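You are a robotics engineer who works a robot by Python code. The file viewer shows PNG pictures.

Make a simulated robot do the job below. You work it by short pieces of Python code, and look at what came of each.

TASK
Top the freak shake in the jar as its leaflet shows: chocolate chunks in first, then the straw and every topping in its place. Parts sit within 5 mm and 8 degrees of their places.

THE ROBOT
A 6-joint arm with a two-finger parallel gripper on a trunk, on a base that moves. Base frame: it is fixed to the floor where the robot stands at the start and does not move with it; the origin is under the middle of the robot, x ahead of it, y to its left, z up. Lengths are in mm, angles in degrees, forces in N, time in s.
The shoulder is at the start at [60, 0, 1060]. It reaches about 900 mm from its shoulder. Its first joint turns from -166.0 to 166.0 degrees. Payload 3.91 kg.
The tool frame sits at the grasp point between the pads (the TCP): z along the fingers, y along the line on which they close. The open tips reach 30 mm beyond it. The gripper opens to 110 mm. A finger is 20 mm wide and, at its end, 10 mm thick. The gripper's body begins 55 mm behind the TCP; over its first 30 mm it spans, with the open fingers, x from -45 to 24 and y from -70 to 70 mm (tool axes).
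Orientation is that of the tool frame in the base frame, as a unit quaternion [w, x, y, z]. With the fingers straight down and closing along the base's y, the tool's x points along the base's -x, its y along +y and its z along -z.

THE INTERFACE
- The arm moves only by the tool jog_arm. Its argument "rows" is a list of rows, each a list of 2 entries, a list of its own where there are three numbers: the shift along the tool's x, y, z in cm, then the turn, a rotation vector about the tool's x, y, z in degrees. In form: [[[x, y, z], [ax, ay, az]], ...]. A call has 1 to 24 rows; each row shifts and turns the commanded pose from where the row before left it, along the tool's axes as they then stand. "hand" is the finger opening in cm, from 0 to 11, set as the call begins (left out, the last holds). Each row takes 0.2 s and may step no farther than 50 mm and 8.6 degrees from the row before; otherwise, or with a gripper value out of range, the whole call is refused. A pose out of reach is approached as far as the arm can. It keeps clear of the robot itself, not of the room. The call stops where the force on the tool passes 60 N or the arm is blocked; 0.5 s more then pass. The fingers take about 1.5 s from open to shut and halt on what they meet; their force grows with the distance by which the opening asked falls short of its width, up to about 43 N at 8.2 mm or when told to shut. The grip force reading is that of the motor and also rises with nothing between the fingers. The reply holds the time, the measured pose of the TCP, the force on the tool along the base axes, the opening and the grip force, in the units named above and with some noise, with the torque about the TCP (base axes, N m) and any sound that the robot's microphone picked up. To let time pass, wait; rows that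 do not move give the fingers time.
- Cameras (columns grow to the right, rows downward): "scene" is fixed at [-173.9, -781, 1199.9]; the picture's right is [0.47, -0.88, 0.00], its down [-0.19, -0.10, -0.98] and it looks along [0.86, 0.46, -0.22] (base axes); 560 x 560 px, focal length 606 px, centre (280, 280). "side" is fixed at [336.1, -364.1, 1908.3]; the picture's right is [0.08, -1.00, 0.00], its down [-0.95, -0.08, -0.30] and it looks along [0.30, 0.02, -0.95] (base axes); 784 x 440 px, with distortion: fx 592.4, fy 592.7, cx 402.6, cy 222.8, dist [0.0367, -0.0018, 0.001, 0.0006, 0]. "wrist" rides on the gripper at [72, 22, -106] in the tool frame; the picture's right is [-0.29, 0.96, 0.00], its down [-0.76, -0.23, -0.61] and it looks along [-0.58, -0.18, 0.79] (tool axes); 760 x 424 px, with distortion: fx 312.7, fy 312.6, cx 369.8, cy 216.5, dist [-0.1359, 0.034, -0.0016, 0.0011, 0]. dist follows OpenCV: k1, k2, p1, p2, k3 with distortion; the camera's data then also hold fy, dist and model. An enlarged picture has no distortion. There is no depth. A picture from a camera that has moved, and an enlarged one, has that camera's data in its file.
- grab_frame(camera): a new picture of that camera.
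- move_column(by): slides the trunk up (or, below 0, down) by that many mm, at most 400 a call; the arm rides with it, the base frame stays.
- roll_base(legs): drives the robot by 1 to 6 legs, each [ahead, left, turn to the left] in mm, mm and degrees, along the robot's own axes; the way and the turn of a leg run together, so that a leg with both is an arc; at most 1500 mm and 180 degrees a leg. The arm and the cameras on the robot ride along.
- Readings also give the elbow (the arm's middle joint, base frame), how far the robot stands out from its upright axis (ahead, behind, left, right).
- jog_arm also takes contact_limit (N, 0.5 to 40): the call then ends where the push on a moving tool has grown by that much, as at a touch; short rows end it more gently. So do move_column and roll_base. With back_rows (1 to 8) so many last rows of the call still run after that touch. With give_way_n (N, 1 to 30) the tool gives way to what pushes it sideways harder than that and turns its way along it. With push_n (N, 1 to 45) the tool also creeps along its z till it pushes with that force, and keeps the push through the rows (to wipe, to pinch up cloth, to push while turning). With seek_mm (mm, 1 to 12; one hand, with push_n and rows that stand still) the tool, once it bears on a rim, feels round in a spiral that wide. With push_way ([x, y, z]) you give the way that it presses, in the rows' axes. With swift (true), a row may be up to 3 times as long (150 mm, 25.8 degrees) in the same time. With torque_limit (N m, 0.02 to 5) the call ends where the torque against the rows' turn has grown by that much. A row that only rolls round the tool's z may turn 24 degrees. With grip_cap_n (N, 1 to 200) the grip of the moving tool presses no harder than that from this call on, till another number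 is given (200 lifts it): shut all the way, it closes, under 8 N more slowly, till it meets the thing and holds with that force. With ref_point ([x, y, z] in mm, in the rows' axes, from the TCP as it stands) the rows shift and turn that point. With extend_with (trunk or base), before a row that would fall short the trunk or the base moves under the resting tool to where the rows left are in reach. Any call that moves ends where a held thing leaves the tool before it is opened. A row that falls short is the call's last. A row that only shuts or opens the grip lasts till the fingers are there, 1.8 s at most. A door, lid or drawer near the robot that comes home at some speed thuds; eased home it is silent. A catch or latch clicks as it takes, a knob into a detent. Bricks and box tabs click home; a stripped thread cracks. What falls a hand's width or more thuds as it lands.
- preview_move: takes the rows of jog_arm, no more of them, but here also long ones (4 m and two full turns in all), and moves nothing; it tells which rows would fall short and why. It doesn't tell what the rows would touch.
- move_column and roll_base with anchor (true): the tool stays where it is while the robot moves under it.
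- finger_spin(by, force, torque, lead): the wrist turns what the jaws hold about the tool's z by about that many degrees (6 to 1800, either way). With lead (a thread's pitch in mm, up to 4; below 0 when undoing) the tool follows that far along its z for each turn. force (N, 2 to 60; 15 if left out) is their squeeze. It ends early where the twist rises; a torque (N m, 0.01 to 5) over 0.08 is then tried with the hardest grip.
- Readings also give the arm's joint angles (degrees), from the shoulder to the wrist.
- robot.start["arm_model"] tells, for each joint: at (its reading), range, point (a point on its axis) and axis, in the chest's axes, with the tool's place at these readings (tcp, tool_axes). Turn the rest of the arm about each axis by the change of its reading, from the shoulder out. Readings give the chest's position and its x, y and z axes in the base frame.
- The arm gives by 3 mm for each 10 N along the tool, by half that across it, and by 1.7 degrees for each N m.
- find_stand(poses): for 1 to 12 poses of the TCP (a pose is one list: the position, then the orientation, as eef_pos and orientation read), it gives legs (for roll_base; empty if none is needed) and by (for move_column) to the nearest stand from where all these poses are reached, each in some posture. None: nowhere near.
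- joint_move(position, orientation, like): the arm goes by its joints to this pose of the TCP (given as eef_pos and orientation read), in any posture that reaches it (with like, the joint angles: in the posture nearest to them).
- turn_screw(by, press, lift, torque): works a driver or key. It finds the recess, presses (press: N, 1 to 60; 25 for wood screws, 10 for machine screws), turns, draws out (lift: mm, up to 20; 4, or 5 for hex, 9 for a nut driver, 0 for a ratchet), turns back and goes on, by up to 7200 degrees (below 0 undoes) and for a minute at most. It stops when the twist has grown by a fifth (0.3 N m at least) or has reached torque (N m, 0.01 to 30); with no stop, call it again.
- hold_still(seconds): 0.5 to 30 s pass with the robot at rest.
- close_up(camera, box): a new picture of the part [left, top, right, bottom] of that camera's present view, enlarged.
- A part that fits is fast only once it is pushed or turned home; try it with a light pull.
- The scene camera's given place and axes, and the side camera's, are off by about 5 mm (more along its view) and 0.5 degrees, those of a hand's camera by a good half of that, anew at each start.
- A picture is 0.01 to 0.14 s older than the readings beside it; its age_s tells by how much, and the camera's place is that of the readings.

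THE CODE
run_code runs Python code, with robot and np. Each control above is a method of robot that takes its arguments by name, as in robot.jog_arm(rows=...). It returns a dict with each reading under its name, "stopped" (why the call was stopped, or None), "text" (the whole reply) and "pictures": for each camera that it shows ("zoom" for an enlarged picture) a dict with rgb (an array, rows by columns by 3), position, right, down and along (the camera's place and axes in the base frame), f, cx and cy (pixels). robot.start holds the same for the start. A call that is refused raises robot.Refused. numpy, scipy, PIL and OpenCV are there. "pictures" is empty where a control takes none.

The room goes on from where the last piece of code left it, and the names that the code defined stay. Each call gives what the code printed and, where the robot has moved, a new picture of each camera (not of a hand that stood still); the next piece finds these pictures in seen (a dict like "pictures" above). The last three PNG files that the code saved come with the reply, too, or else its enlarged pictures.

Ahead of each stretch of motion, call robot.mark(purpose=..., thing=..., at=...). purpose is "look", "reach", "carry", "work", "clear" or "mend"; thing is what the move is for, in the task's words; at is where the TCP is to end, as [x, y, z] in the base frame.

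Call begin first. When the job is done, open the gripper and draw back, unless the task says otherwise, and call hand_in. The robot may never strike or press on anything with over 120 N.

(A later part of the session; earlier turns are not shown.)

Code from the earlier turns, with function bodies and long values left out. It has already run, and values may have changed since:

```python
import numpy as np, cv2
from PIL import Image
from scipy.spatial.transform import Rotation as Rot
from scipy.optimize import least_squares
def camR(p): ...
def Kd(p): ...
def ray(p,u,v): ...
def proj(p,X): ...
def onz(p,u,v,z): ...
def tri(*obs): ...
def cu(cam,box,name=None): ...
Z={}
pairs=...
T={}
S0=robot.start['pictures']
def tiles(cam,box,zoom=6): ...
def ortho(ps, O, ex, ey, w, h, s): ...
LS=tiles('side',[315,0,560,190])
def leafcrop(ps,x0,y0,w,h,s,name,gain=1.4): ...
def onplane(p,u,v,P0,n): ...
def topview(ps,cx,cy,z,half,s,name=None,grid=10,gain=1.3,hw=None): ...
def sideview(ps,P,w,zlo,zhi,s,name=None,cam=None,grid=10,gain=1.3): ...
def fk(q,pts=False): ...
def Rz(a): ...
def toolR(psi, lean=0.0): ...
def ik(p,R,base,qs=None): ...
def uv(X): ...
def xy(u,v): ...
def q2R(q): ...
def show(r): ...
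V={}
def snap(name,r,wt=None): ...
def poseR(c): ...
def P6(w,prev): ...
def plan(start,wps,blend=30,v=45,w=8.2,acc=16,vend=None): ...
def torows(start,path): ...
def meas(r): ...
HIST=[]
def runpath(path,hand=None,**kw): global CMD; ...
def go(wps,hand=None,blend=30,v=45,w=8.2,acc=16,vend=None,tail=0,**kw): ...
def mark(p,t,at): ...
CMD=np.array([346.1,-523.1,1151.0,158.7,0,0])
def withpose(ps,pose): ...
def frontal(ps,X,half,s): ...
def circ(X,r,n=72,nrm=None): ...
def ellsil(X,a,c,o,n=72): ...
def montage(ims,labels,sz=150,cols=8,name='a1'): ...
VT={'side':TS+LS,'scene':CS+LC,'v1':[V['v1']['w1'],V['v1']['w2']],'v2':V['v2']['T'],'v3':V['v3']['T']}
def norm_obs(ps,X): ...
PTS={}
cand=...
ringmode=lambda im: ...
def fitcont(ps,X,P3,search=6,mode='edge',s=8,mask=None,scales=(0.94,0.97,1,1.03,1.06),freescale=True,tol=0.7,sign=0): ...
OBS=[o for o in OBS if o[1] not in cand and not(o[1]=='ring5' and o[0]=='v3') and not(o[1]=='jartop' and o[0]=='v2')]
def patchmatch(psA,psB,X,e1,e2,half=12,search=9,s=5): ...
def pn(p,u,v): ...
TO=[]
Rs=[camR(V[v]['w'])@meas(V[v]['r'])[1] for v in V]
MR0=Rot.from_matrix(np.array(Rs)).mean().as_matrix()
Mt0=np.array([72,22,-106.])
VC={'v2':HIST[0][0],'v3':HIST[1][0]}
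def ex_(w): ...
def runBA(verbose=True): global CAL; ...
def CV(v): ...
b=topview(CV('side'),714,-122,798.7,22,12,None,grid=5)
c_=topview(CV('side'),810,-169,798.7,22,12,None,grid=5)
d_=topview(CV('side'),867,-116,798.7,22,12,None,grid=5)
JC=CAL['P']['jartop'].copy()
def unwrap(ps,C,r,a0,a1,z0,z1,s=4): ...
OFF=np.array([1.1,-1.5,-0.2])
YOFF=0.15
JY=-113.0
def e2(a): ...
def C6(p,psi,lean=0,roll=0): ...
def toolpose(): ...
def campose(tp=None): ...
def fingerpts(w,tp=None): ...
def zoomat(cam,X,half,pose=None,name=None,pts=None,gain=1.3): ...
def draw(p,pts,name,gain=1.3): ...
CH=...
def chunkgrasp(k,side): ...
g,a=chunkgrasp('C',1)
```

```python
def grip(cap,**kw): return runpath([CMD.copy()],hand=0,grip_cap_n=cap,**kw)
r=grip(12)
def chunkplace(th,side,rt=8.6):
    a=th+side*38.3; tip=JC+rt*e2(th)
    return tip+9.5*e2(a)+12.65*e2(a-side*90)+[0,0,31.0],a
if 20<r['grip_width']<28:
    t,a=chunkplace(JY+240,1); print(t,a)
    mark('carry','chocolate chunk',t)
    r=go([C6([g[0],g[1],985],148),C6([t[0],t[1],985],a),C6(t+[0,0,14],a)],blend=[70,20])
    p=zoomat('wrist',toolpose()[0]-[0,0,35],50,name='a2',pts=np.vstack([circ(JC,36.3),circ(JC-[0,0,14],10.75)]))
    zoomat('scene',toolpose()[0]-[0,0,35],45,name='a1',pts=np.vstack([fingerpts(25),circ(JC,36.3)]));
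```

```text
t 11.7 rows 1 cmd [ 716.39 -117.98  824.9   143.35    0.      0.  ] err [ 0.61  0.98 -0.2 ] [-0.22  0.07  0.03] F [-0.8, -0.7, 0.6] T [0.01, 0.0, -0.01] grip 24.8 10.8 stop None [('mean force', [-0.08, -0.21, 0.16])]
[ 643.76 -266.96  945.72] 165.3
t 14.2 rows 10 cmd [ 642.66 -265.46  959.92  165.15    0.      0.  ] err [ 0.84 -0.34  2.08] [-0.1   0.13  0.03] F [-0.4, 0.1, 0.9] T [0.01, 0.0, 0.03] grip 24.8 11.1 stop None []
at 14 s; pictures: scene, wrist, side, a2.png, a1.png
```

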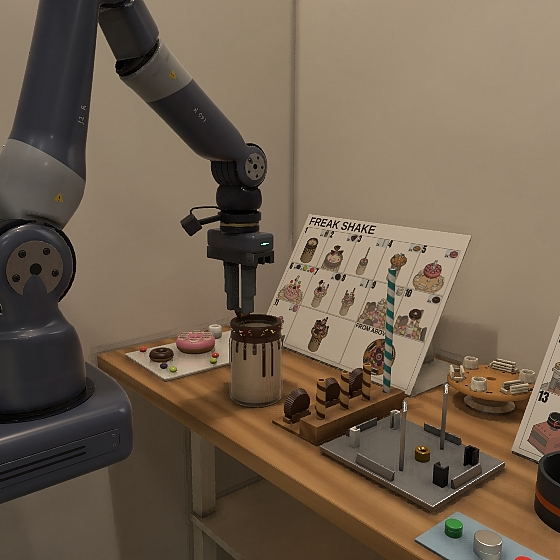

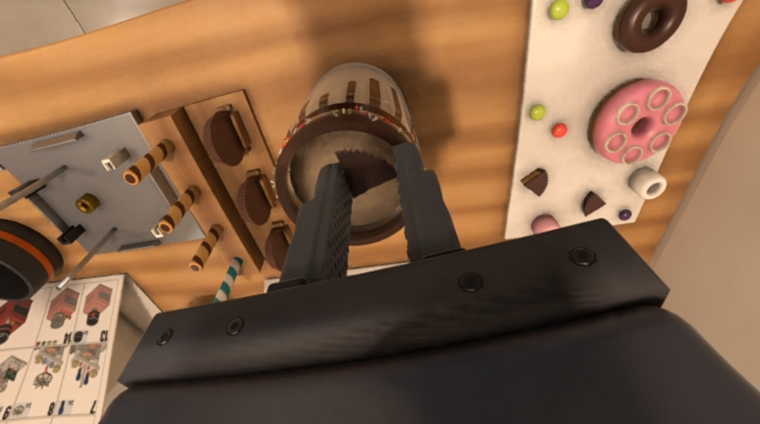

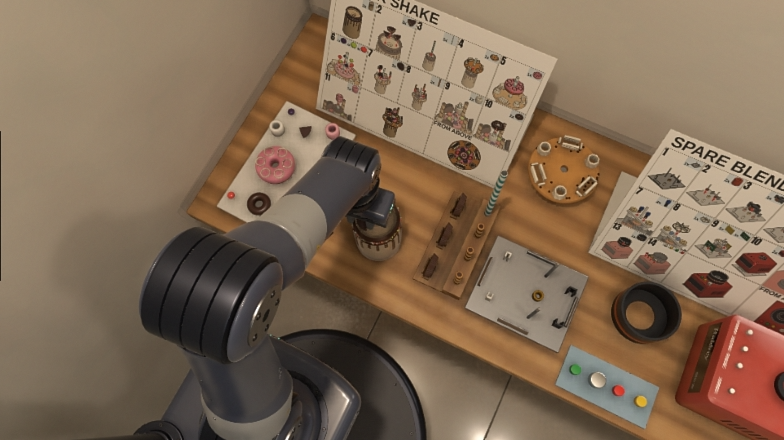

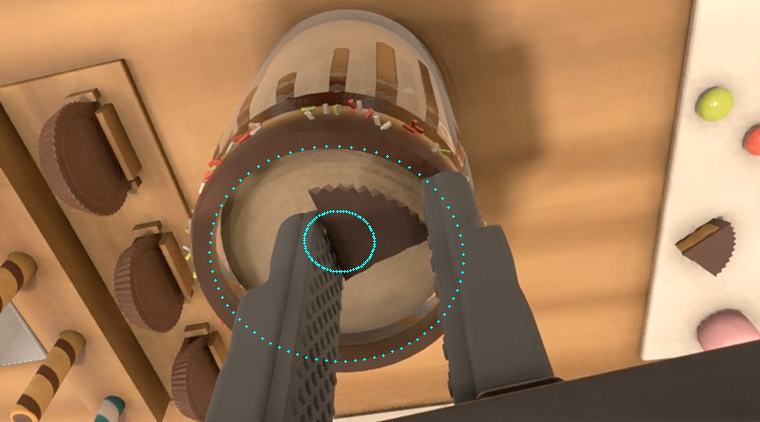

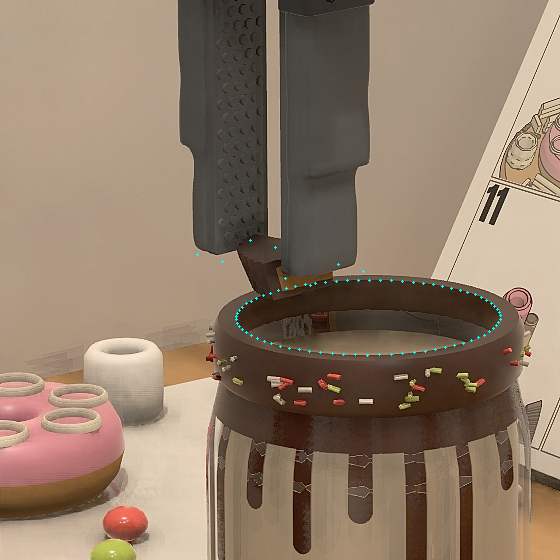

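```python
MAP={}
for k in cand: MAP[k]=('candy',CAL['P'][k].copy())
for i in range(6): MAP['ring%d'%i]=('ring',CAL['P']['ring%d'%i].copy())
for k in ('w1','w2','w3'): MAP[k]=('disc',CAL['P'][k].copy(),4.45)
def visible(X,pose,w=30,marg=14):
    b=dict(S0['wrist'],position=pose[0],right=pose[1][0],down=pose[1][1],along=pose[1][2])
    Xc=pose[1]@(np.array(X)-pose[0])
    if Xc[2]<30 or abs(Xc[0]/Xc[2])>1.45 or abs(Xc[1]/Xc[2])>0.9: return False
    u,v=proj(b,X)[0]
    if not(marg<u<760-marg and marg<v<424-marg): return False
    if 110<u<690 and v>313-(u-157)*0.207-marg: return False
    p=np.array([toolpose()[0]]); R=toolpose()[1]
    for s in (1,-1):
        F=np.array([toolpose()[0]+R@np.array([x,s*y,z]) for x in(-10,10) for (y,z) in((w/2,30),(w/2+10,30),(w/2+16,0),(w/2+16,-50),(w/2,-50))])
        h=cv2.convexHull(proj(b,F).astype(np.float32))
        if cv2.pointPolygonTest(h,(float(u),float(v)),True)>-marg*0.8: return False
    return True
def detect(ps,f,search=4):
    X=f[1]
    if f[0]=='candy': return fitcont(ps,X,ellsil(X,7.1,5.3,ps[0]['position']),search=search,mode='chroma')
    if f[0]=='ring': return fitcont(ps,X,circ(X,9.15),search=search,mode=ringmode,tol=1.2,scales=(1,))
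    if f[0]=='disc': return fitcont(ps,X,circ(X,f[2]),search=search,scales=(1,))
def locate(w=30,keys=None,extra=(),name=None,verbose=True):
    tp=toolpose(); pose=campose(); obs=[];ims=[];lb=[]
    for k,f in MAP.items():
        if keys is not None and k not in keys: continue
        if not visible(f[1],pose,w): continue
        p=zoomat('wrist',f[1],20,pose); Xo,sc,res,vis=detect([p],f)
        obs.append((k,f[1],norm_obs([p],Xo),0.25)); ims.append(vis); lb.append(f'{k} {sc:.2f}')
    obs+=list(extra)
    def res(x,split=False):
        c=campose((tp[0]+x[:3],ex_(x[3:])@tp[1])); a=[]
        for k,X,n,sg in obs: Xc=c[1]@(X-c[0]); a.append((Xc[:2]-n*Xc[2])/sg)
        if split: return a
        return np.concatenate(a+[x[:3]/2.0,x[3:]/0.2])
    s=least_squares(res,np.zeros(6),loss='soft_l1',f_scale=1.5); x=s.x
    sd=np.sqrt(np.diag(np.linalg.inv(s.jac.T@s.jac)))
    if verbose: print('locate n',len(obs),'d',x,'sd',sd,'res',{o[0]:round(float(np.linalg.norm(e)*o[3]),2) for o,e in zip(obs,res(x,True))})
    if name and ims: montage(ims,lb,120,10,name)
    return tp[0]+x[:3],ex_(x[3:])@tp[1]
tp=locate(25,name='a1')
p=zoomat('wrist',toolpose()[0]-[0,0,30],22,campose(tp),name='a2',pts=circ(JC,36.3))
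zoomat('scene',toolpose()[0]-[0,0,35],45,name='a3',pts=np.vstack([fingerpts(25,tp),circ(JC,36.3)]));
print(robot.grab_frame(camera='wrist')['pictures']['wrist']['position']-campose()[0]+toolpose()[1]@(CAL['Mt']-CAL['Mgiven']))
```

```text
locate n 11 d [-1.23  0.71  1.6   0.03 -0.   -0.1 ] sd [0.3  0.44 0.18 0.09 0.12 0.05] res {'red2': 0.09, 'grn2': 0.01, 'ring0': 0.06, 'ring1': 0.06, 'ring2': 0.07, 'ring3': 0.02, 'ring4': 0.01, 'ring5': 0.13, 'w1': 0.05, 'w2': 0.01, 'w3': 0.05}
[-0.62  1.95  2.11]
at 14 s; pictures: a1.png, a2.png, a3.png
```

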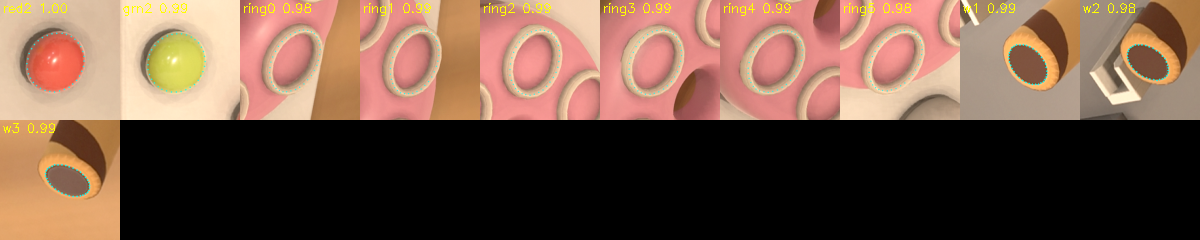

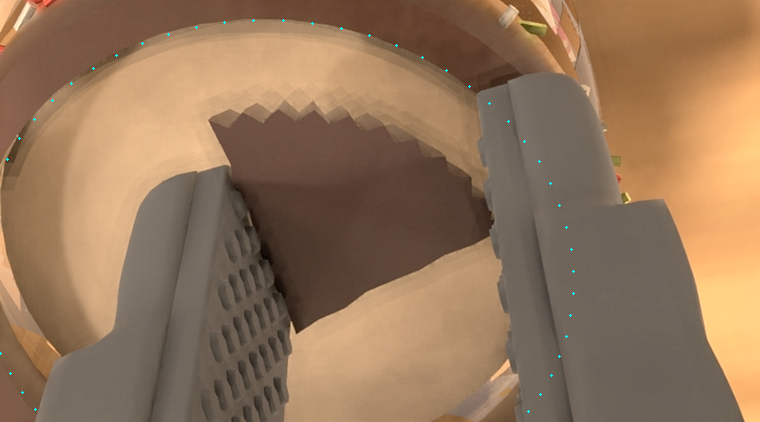

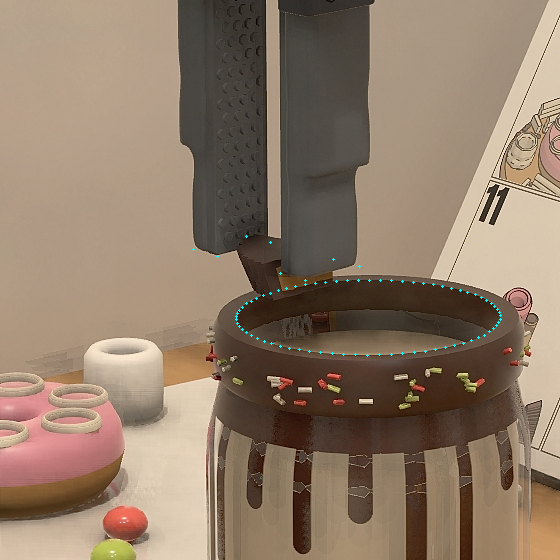

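```python
def setoff(tp):
    global OFF,YOFF
    OFF=tp[0]-CMD[:3]; YOFF=float(Rot.from_matrix(tp[1]@poseR(CMD).T).as_rotvec(degrees=True)[2]); print('OFF',OFF,round(YOFF,2))
setoff(tp)
zt=tp[0][2]-26
tip=onz(p,297,333,zt); cor=onz(p,209,119,zt); print(tp[1].T@(tip-tp[0]),tp[1].T@(cor-tp[0]), np.degrees(np.arctan2(*(cor-tip)[1::-1])))
sidea=np.degrees(np.arctan2(*(cor-tip)[1::-1])); dth=(JY+240+38.3)-sidea
want=JC+8.6*e2(JY+240)
t2=want-Rz(dth)@(tip-tp[0]); t2[2]=JC[2]+31; print(t,t2,dth)
r=go([C6(t2,CMD[3]+YOFF+dth)],acc=6)
tp=locate(25)
p=zoomat('wrist',toolpose()[0]-[0,0,30],22,campose(tp),name='a2',pts=np.vstack([circ(JC,36.3),want+[0,0,5]]))
zoomat('scene',toolpose()[0]-[0,0,35],45,name='a3',pts=np.vstack([fingerpts(25,tp)]));
```

```text
OFF [-0.13 -0.79  1.4 ] 0.05
[ -9.65 -12.35  25.99] [ 16.67 -12.33  26.  ] 165.16484459221263
[ 643.76 -266.96  945.72] [ 643.53 -267.24  945.72] 0.13515540778738
t 15.1 rows 3 cmd [ 643.66 -266.45  944.32  165.29    0.      0.  ] err [ 0.04 -0.45  0.98] [-0.1   0.13 -0.22] F [0.0, 1.0, -0.5] T [0.01, 0.02, 0.0] grip 24.8 11.1 stop None []
locate n 11 d [-0.44  0.23 -0.75  0.01  0.03 -0.19] sd [0.26 0.41 0.17 0.08 0.12 0.05] res {'red2': 0.12, 'grn2': 0.04, 'ring0': 0.1, 'ring1': 0.06, 'ring2': 0.05, 'ring3': 0.03, 'ring4': 0.03, 'ring5': 0.15, 'w1': 0.05, 'w2': 0.01, 'w3': 0.03}
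at 15 s; pictures: scene, wrist, side, a2.png, a3.png
```

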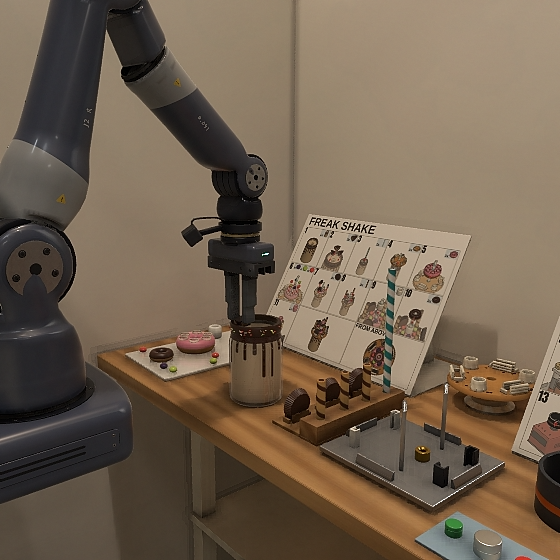

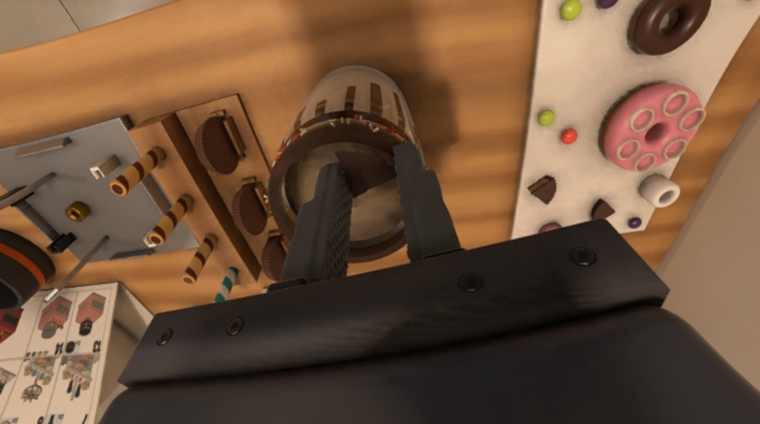

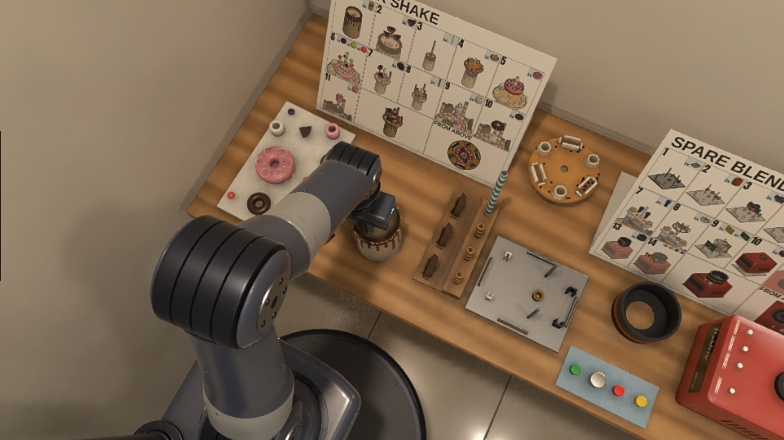

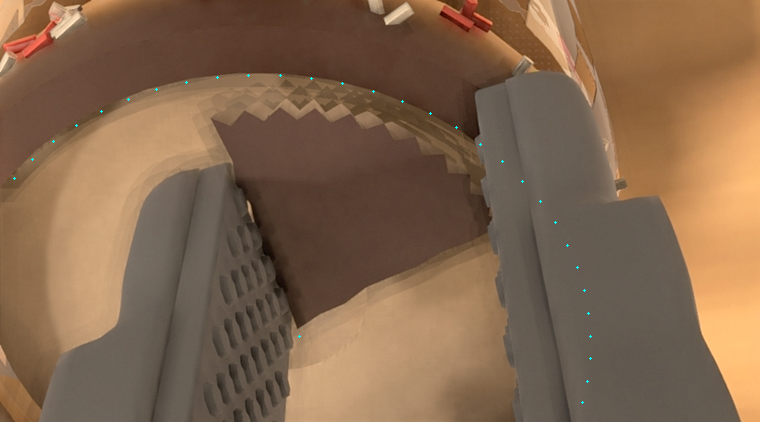

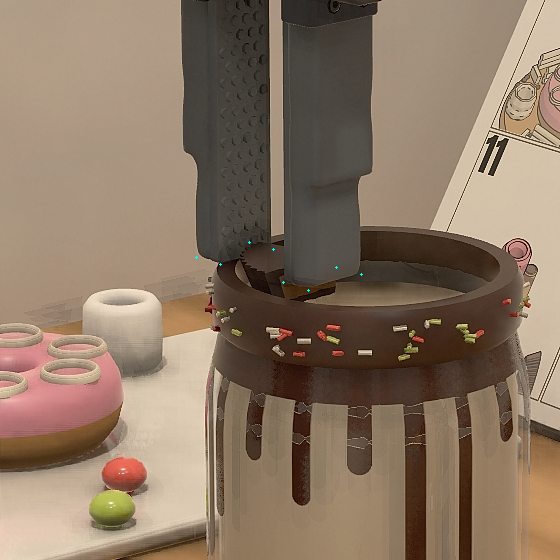

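```python
setoff(tp)
mark('clear','chocolate chunk',tp[0]+[0,0,40])
r=runpath([CMD.copy()],hand=34)
p=zoomat('wrist',JC-[0,0,5],40,name='a2',pts=np.vstack([circ(JC,36.3),want+[0,0,-3.3],want+[0,0,-3.3]+26*e2(127+38.3),want+[0,0,-3.3]+26*e2(127-38.3)]))
```

```text
OFF [-0.57 -0.56  0.64] -0.14
t 16.1 rows 1 cmd [ 643.66 -266.45  944.32  165.29    0.      0.  ] err [ 0.44 -0.35  0.98] [-0.1   0.13 -0.22] F [0.2, -0.7, 0.9] T [0.01, -0.04, 0.0] grip 33.5 0.0 stop None [('mean force', [-0.43, -0.44, 0.65])]
at 16 s; pictures: scene, wrist, side, a2.png
```

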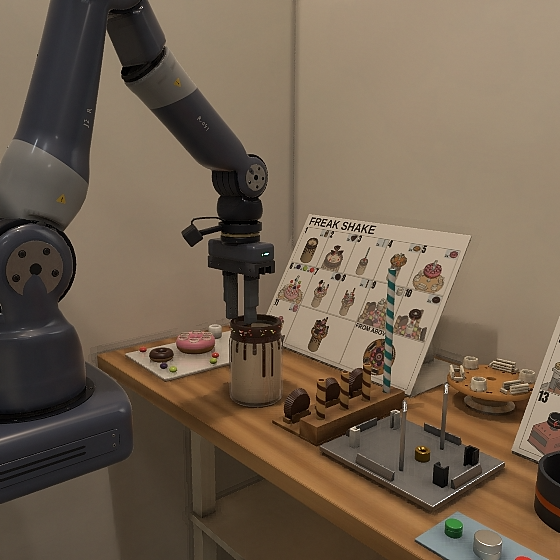

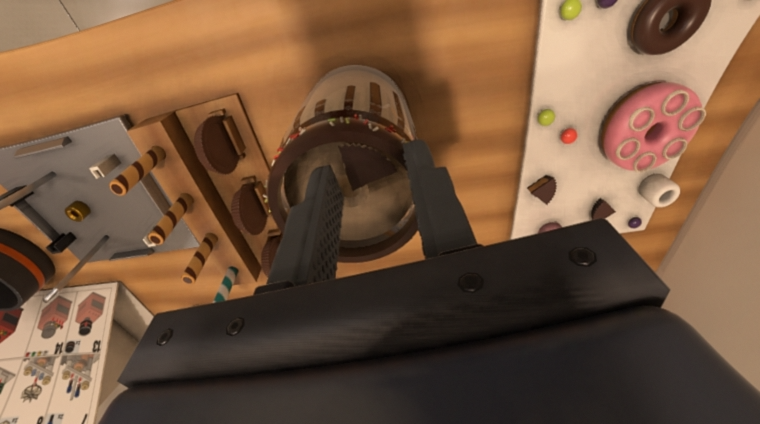

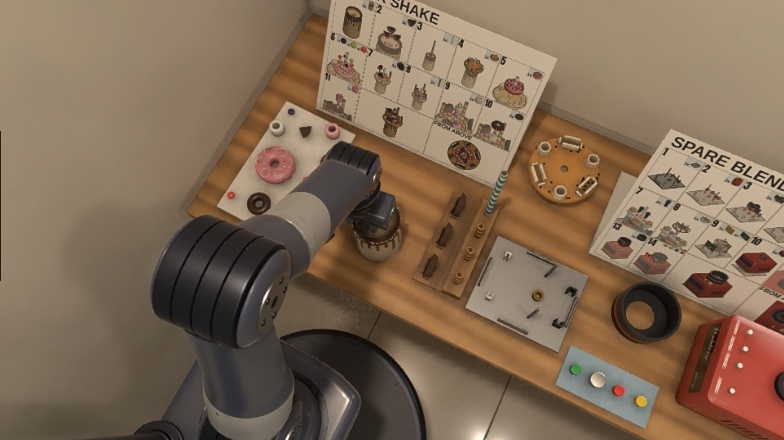

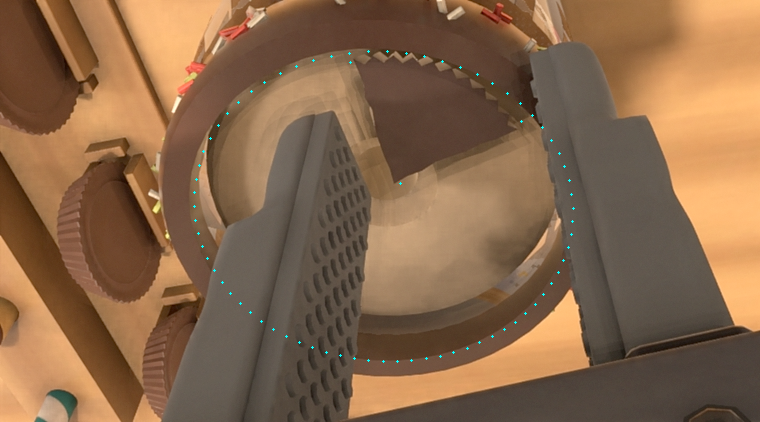

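```python
OFFS=[(np.array([616.9,-290.4,1075]),np.array([0.33,-1.79,0.0])),(np.array([716,-119,872.]),np.array([1.17,-1.48,-0.24])),(CMD[:3].copy(),OFF.copy())]
print(onz(p,394,184,911.4)-JC)
g,a=chunkgrasp('B',-1); a+=180; print(g,a)
here=toolpose()[0]
OFF=np.array([1.1,-1.4,-0.2]); YOFF=0.05
mark('reach','chocolate chunk',g)
r=go([[CMD[0],CMD[1],978],C6([g[0]-15,g[1]-10,960],a),C6(g+[0,0,45],a),C6(g,a)],hand=40,blend=[25,70,30],vend=10)
tp=locate(40); setoff(tp); OFFS.append((CMD[:3].copy(),OFF.copy())); print(tp[0]-g)
p=zoomat('wrist',g-[0,0,28],25,name='a2',pts=np.vstack([fingerpts(40),CH['B'][0],CAL['P']['cB_a']]));
zoomat('side',JC,45,name='a1',pts=circ(JC,36.3));
```

```text
[-5.51  5.8  -3.32]
[ 804.61 -164.95  824.7 ] 206.3
t 19.4 rows 12 cmd [ 803.51 -163.55  824.9   206.25    0.      0.  ] err [ 0.59 -1.15 -0.5 ] [ 0.14 -0.09 -0.12] F [0.7, 0.4, -0.6] T [0.0, 0.02, -0.01] grip 40.5 0.1 stop None []
locate n 5 d [-1.65  0.54  0.83  0.05  0.05 -0.09] sd [0.22 0.26 0.47 0.19 0.2  0.13] res {'red2': 0.11, 'grn2': 0.13, 'ring2': 0.1, 'ring3': 0.12, 'ring4': 0.12}
OFF [-0.55 -0.86  0.63] -0.04
[-1.65  0.54  0.83]
at 19 s; pictures: scene, wrist, side, a2.png, a1.png
```

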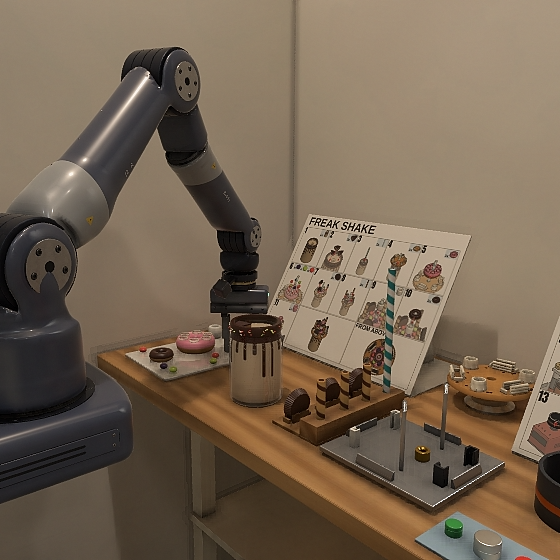

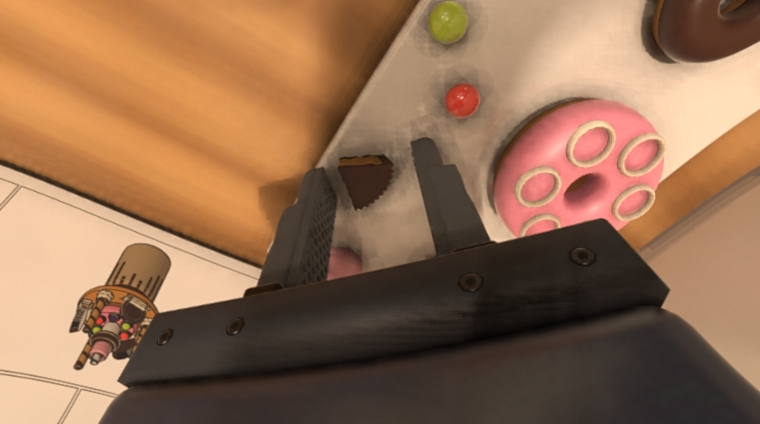

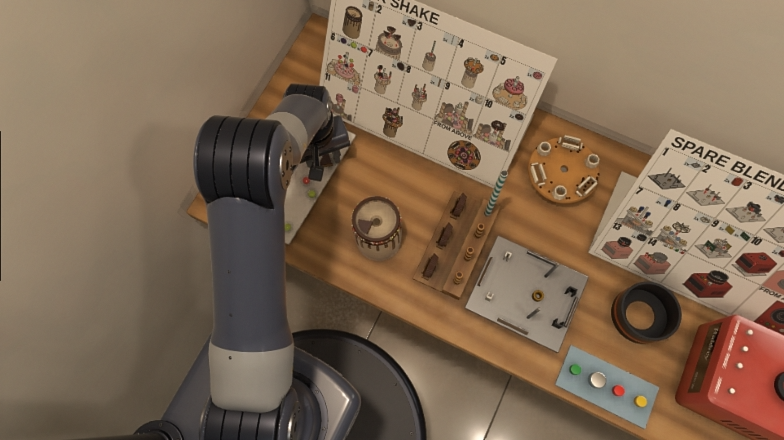

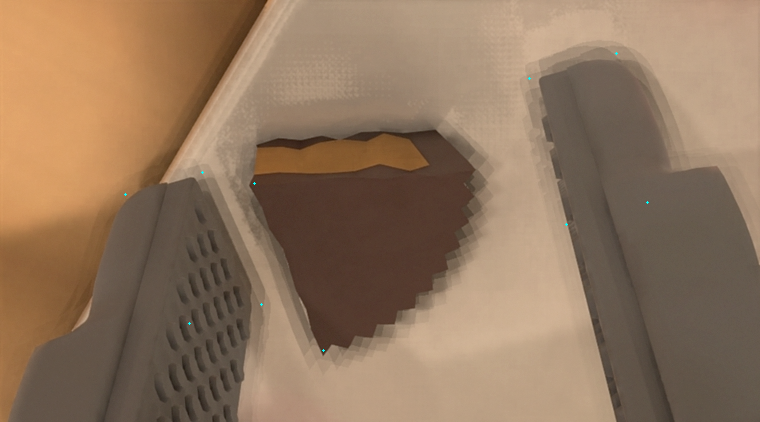

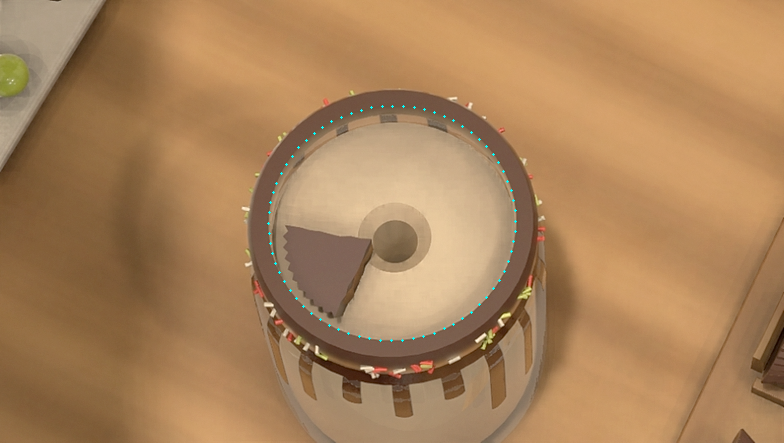

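```python
def gripat(c,cap,**kw):
    c=P6(c,CMD); return runpath([c,c],hand=0,grip_cap_n=cap,**kw)
r=gripat(C6(g,a),12)
if 20<r['grip_width']<28 and r['grasp_force']>6:
    t,a2=chunkplace(JY+120,-1); a2+=180; print(t,a2)
    mark('carry','chocolate chunk',t)
    OFF=np.array([-0.3,-0.7,1.0])
    r=go([C6([g[0]-5,g[1]-5,985],a-15),C6([t[0],t[1],985],a2),C6(t+[0,0,12],a2)],blend=[70,20],vend=10)
    tp=locate(25); setoff(tp)
    p=zoomat('wrist',toolpose()[0]-[0,0,30],22,name='a2',pts=circ(JC,36.3))
    zoomat('scene',toolpose()[0]-[0,0,35],45,name='a1',pts=np.vstack([fingerpts(25)]));
```

```text
t 20.3 rows 2 cmd [ 805.16 -164.09  824.07  206.34    0.      0.  ] err [ 0.54  0.39 -0.17] [ 0.2   0.16 -0.21] F [-0.1, 0.3, -0.2] T [-0.03, 0.02, 0.01] grip 30.0 0.5 stop None []
at 20 s; pictures: scene, wrist, side
```

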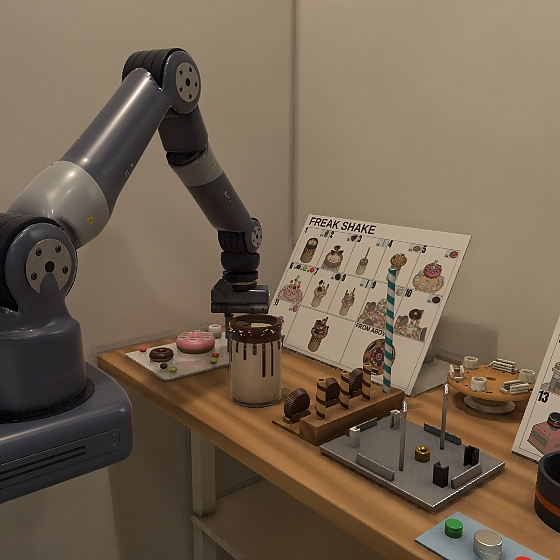

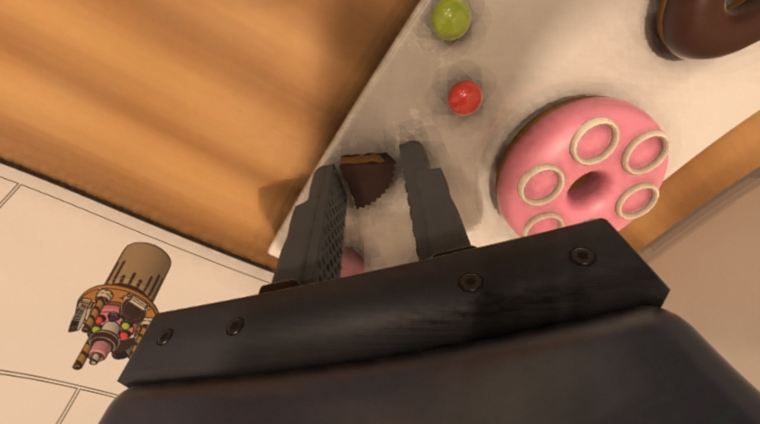

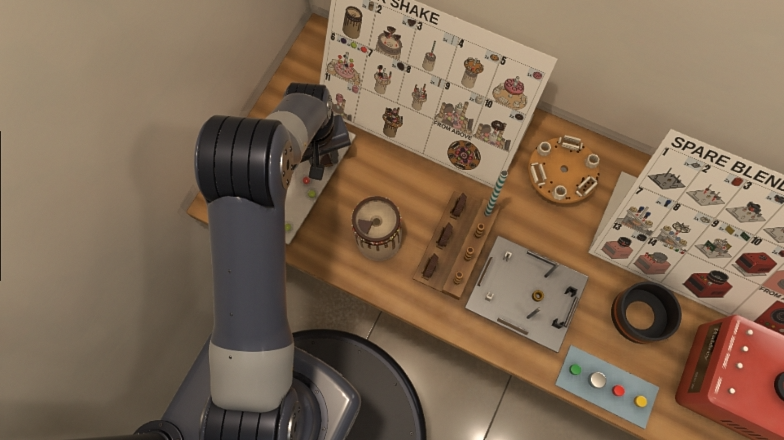

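```python
r=grip(12)
if 20<r['grip_width']<28 and r['grasp_force']>6:
    t,a2=chunkplace(JY+120,-1); a2+=180; print(t,a2)
    mark('carry','chocolate chunk',t)
    OFF=np.array([-0.3,-0.7,1.0])
    r=go([C6([g[0]-5,g[1]-5,985],a-15),C6([t[0],t[1],985],a2),C6(t+[0,0,12],a2)],blend=[70,20],vend=10)
    tp=locate(25); setoff(tp)
    p=zoomat('wrist',toolpose()[0]-[0,0,30],22,name='a2',pts=circ(JC,36.3))
    zoomat('scene',toolpose()[0]-[0,0,35],45,name='a1',pts=np.vstack([fingerpts(25)]));
```

```text
t 20.9 rows 1 cmd [ 805.16 -164.09  824.07  206.34    0.      0.  ] err [0.74 0.29 0.23] [ 0.22  0.05 -0.21] F [0.6, 0.8, 0.0] T [-0.03, 0.02, 0.0] grip 24.8 11.8 stop None [('mean force', [0.23, 0.01, 0.14])]
[ 678.14 -281.56  945.72] 148.7
t 23.7 rows 12 cmd [ 678.44 -280.86  956.72  148.74    0.      0.  ] err [ 0.66 -0.34  0.08] [0.03 0.11 0.19] F [-0.3, 0.9, 0.2] T [-0.01, -0.01, -0.01] grip 24.7 10.9 stop None []
locate n 8 d [ 0.08 -0.39 -0.5   0.04  0.03  0.33] sd [0.22 0.47 0.14 0.11 0.1  0.03] res {'red2': 0.09, 'grn2': 0.14, 'pur2': 0.06, 'ring4': 0.09, 'ring5': 0.07, 'w1': 0.04, 'w2': 0.04, 'w3': 0.04}
OFF [-0.22 -1.09  0.5 ] 0.29
at 24 s; pictures: scene, wrist, side, a2.png, a1.png
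```

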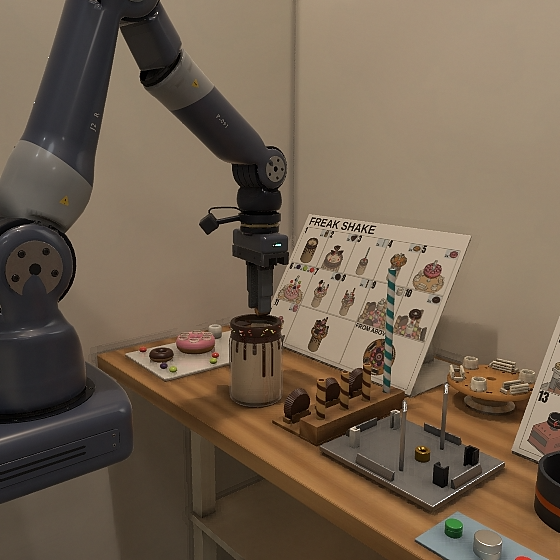

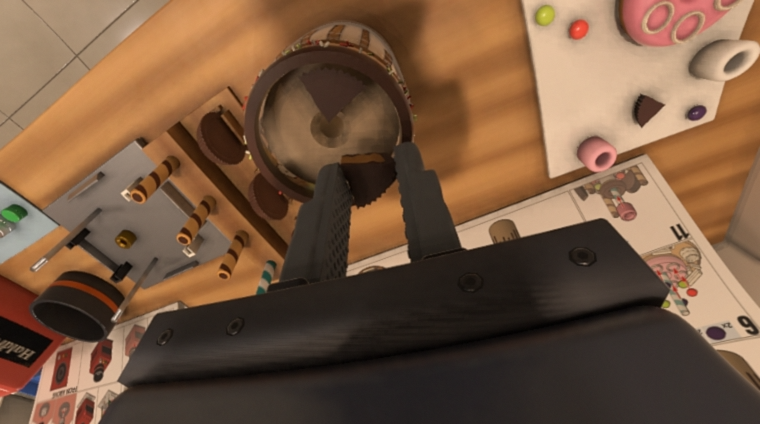

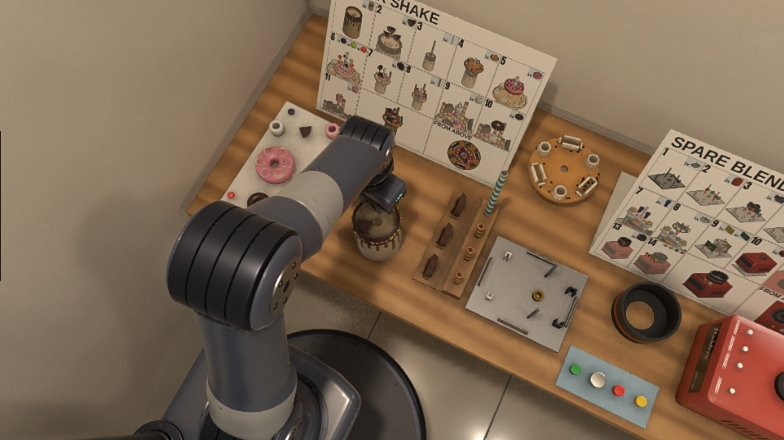

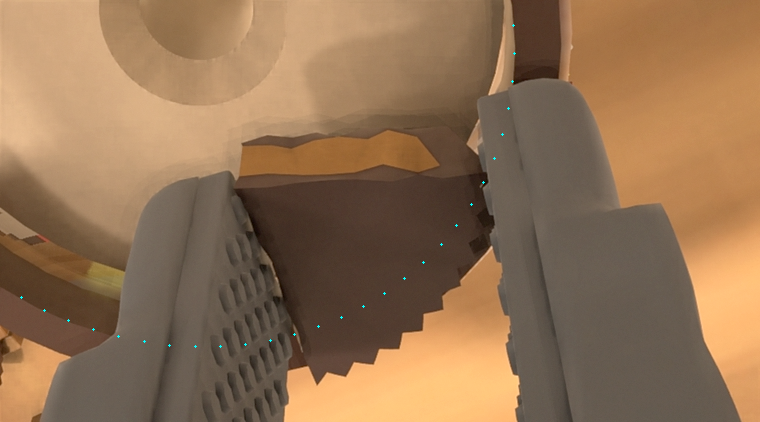

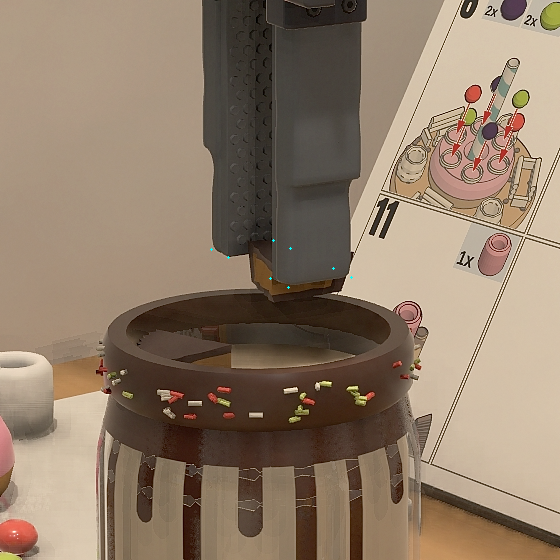

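```python
def dropchunk(p,tipuv,coruv,th,side,rt=8.8):
    tp=toolpose(); zt=tp[0][2]-26
    tip=onz(p,*tipuv,zt); cor=onz(p,*coruv,zt); sidea=np.degrees(np.arctan2(*(cor-tip)[1::-1]))
    dth=((th+side*38.3)-sidea+180)%360-180; want=JC+rt*e2(th)
    t2=want-Rz(dth)@(tip-tp[0]); t2[2]=JC[2]+31.1; print(tp[1].T@(tip-tp[0]),tp[1].T@(cor-tp[0]),t2,dth)
    assert abs(dth)<5 and np.linalg.norm((t2-tp[0])[:2])<4
    r=go([C6(t2,CMD[3]+YOFF+dth)],acc=6)
    tp=locate(25); setoff(tp); print('miss',tp[0]-t2)
    if np.linalg.norm((tp[0]-t2)[:2])<1.2 and abs(r['force'][2])<2.5:
        mark('clear','chocolate chunk',tp[0]+[0,0,40])
        r=runpath([CMD.copy()],hand=34)
    w=want+[0,0,-3.3]
    return zoomat('wrist',JC-[0,0,5],40,name='a2',pts=np.vstack([circ(JC,36.3),w,w+26*e2(th+38.3),w+26*e2(th-38.3)]))
p=dropchunk(p,(239,187),(317,385),JY+120,-1)
```

```text
[  9.45 -12.17  26.  ] [-16.62 -12.54  26.  ] [ 677.97 -281.71  945.82] 0.47629268295429483
t 24.7 rows 3 cmd [ 678.18 -280.62  945.32  149.21    0.      0.  ] err [ 1.42 -0.18  0.48] [-0.11  0.03 -0.29] F [-0.8, 0.5, 0.5] T [0.0, -0.01, -0.01] grip 24.7 11.4 stop None []
locate n 8 d [-0.    0.13  0.33  0.05  0.03 -0.42] sd [0.2  0.44 0.14 0.11 0.1  0.03] res {'red2': 0.1, 'grn2': 0.08, 'pur2': 0.06, 'ring4': 0.05, 'ring5': 0.1, 'w1': 0.04, 'w2': 0.02, 'w3': 0.01}
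OFF [-0.22 -0.96  0.83] -0.12
miss [-0.    0.13  0.33]
t 25.3 rows 1 cmd [ 678.18 -280.62  945.32  149.21    0.      0.  ] err [ 1.22 -0.38  0.98] [-0.08  0.14 -0.29] F [-0.8, -1.3, 0.0] T [-0.01, 0.03, -0.02] grip 33.9 0.0 stop None [('mean force', [-0.3, -0.36, 0.2])]
at 25 s; pictures: scene, wrist, side, a2.png
```

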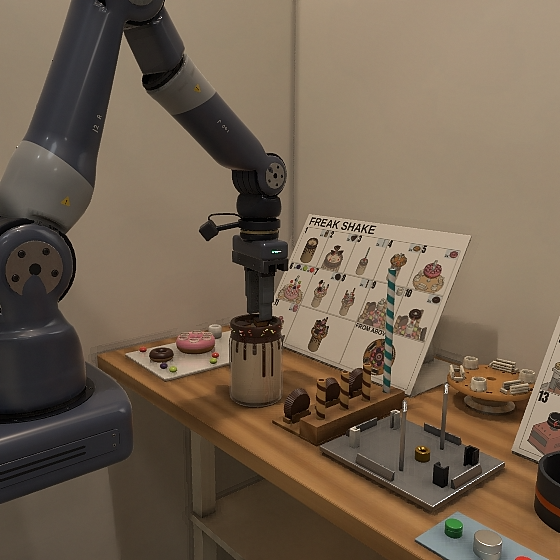

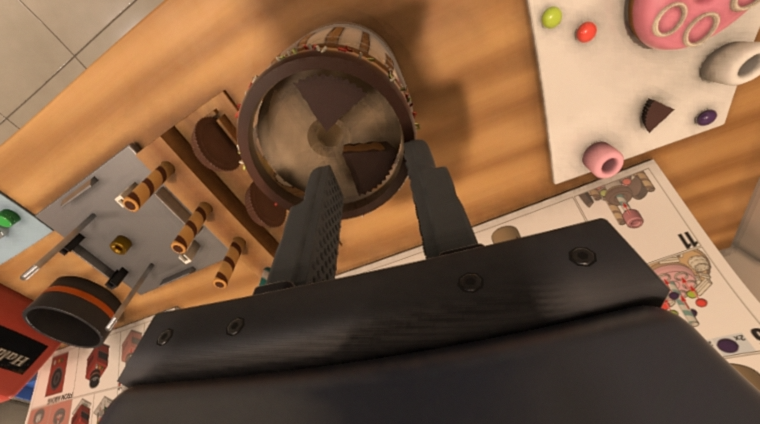

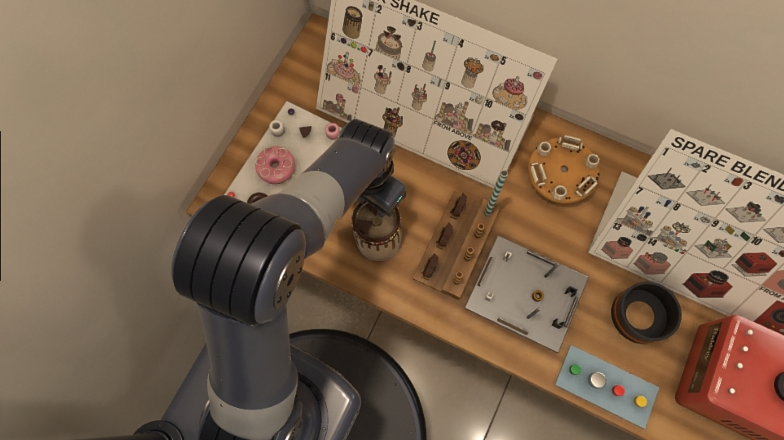

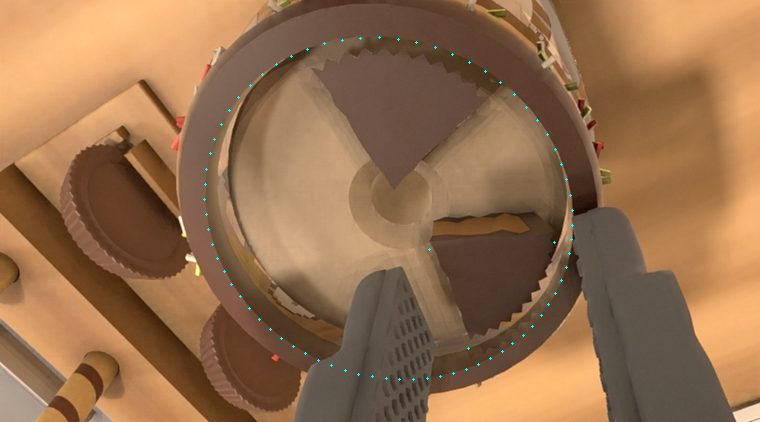

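```python
g,a=chunkgrasp('A',-1); a+=360; print(g,a)
OFF=np.array([-0.3,-0.9,0.5]); YOFF=-0.05
mark('reach','chocolate chunk',g)
r=go([[CMD[0],CMD[1],978],C6([g[0]-20,g[1]-12,950],a),C6(g+[0,0,45],a),C6(g,a)],hand=38,blend=[25,70,30],vend=10)
tp=locate(38); setoff(tp); OFFS.append((CMD[:3].copy(),OFF.copy())); print(tp[0]-g)
p=zoomat('wrist',g-[0,0,28],25,name='a2',pts=np.vstack([fingerpts(38),CH['A'][0],CAL['P']['cA_a']]));
ps=zoomat('side',JC,37); topview([ps],JC[0],JC[1],911.4,45,8,'a1',grid=5);
```

```text
[ 873.94 -117.96  824.7 ] 206.5
t 28.4 rows 13 cmd [ 874.24 -117.06  824.2   206.55    0.      0.  ] err [ 0.56  0.96 -0.2 ] [-0.14  0.09 -0.06] F [0.2, -1.0, -0.5] T [-0.02, 0.02, -0.02] grip 37.7 0.0 stop None []
locate n 2 d [-0.35  0.95  0.27  0.    0.   -0.03] sd [0.25 0.73 1.2  0.2  0.2  0.19] res {'ring0': 0.07, 'ring5': 0.07}
OFF [-0.65  0.05  0.77] -0.08
[-0.35  0.95  0.27]
at 28 s; pictures: scene, wrist, side, a2.png, a1.png
```

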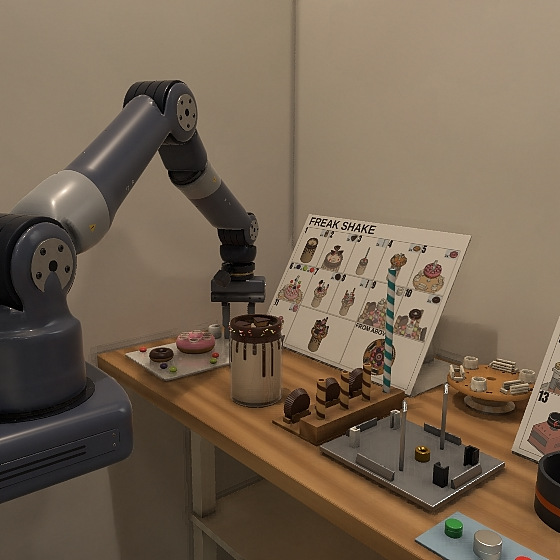

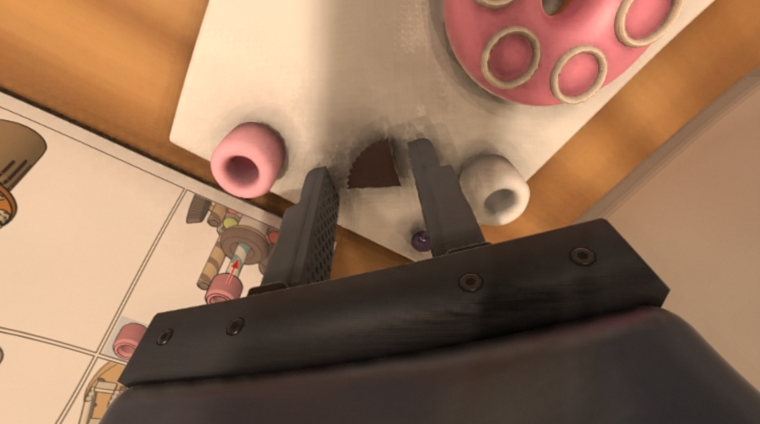

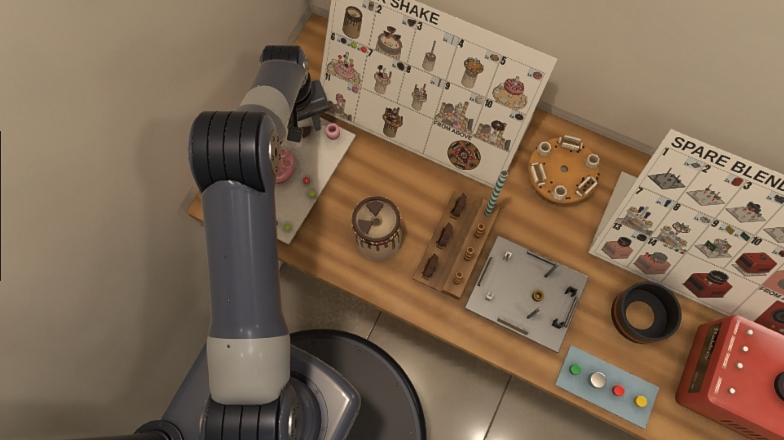

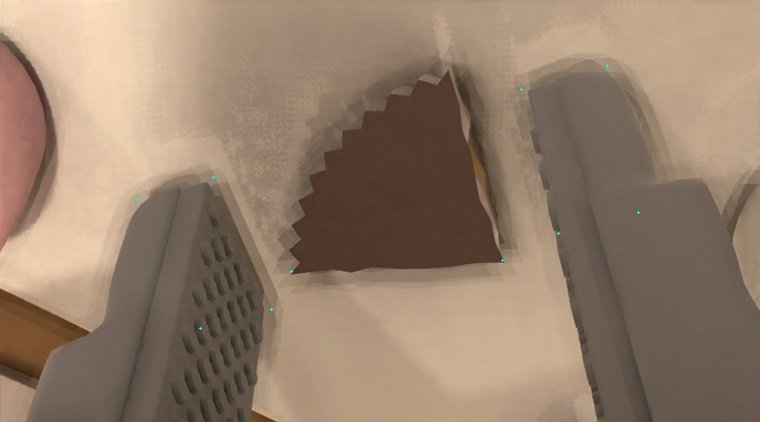

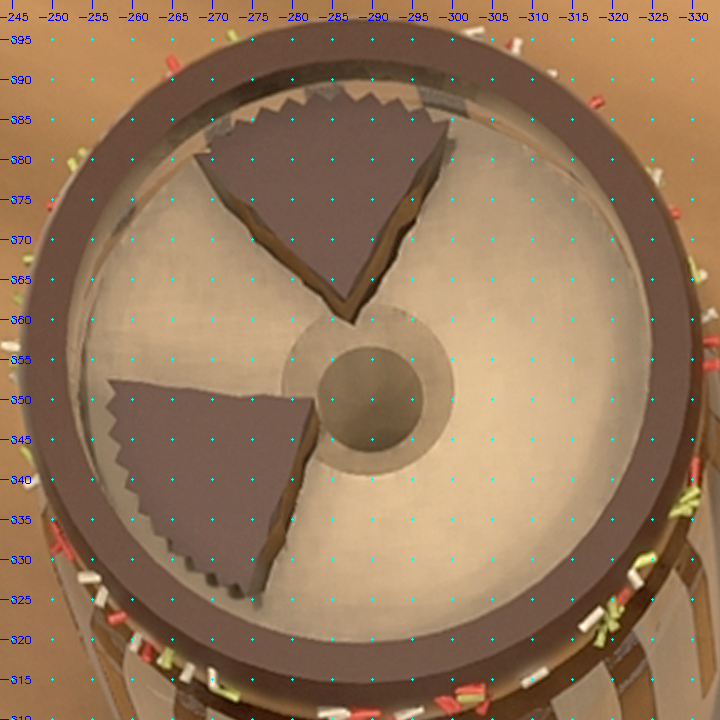

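```python
Z['w_marsh']=[zoomat('wrist',[868.7,-60,810],30),zoomat('wrist',[866,-175,810],30)]
r=grip(12)
if 20<r['grip_width']<28 and r['grasp_force']>6:
    t,a2=chunkplace(JY,-1,8.9); a2+=360; print(t,a2)
    mark('carry','chocolate chunk',t)
    OFF=np.array([-0.3,-0.9,0.7])
    r=go([C6([g[0]-12,g[1]-8,985],a),C6([t[0],t[1],985],a2),C6(t+[0,0,12],a2)],blend=[80,20],vend=10)
    tp=locate(25); setoff(tp)
    p=zoomat('wrist',toolpose()[0]-[0,0,30],22,name='a2',pts=circ(JC,36.3))
    zoomat('scene',toolpose()[0]-[0,0,35],45,name='a1',pts=np.vstack([fingerpts(25)]));
```

```text
t 29.7 rows 1 cmd [ 874.24 -117.06  824.2   206.55    0.      0.  ] err [ 0.96  0.66 -0.4 ] [-0.14  0.09 -0.06] F [0.5, 0.5, 0.2] T [0.02, -0.03, 0.01] grip 24.9 9.1 stop None [('mean force', [0.03, -0.05, 0.04])]
[ 649.18 -312.33  945.72] 208.7
t 32.7 rows 13 cmd [ 649.48 -311.43  957.02  208.78    0.      0.  ] err [ 0.52 -0.37  0.88] [ 0.05  0.25 -0.07] F [-0.4, -1.1, 0.7] T [0.01, 0.0, -0.02] grip 24.9 9.1 stop None []
locate n 5 d [-0.3   0.52  0.24  0.1   0.18  0.01] sd [0.41 0.69 0.29 0.14 0.18 0.08] res {'pur1': 0.13, 'grn1': 0.12, 'grn2': 0.24, 'w2': 0.04, 'w3': 0.01}
OFF [-0.6  -0.38  0.94] -0.07
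at 33 s; pictures: scene, wrist, side, a2.png, a1.png
```

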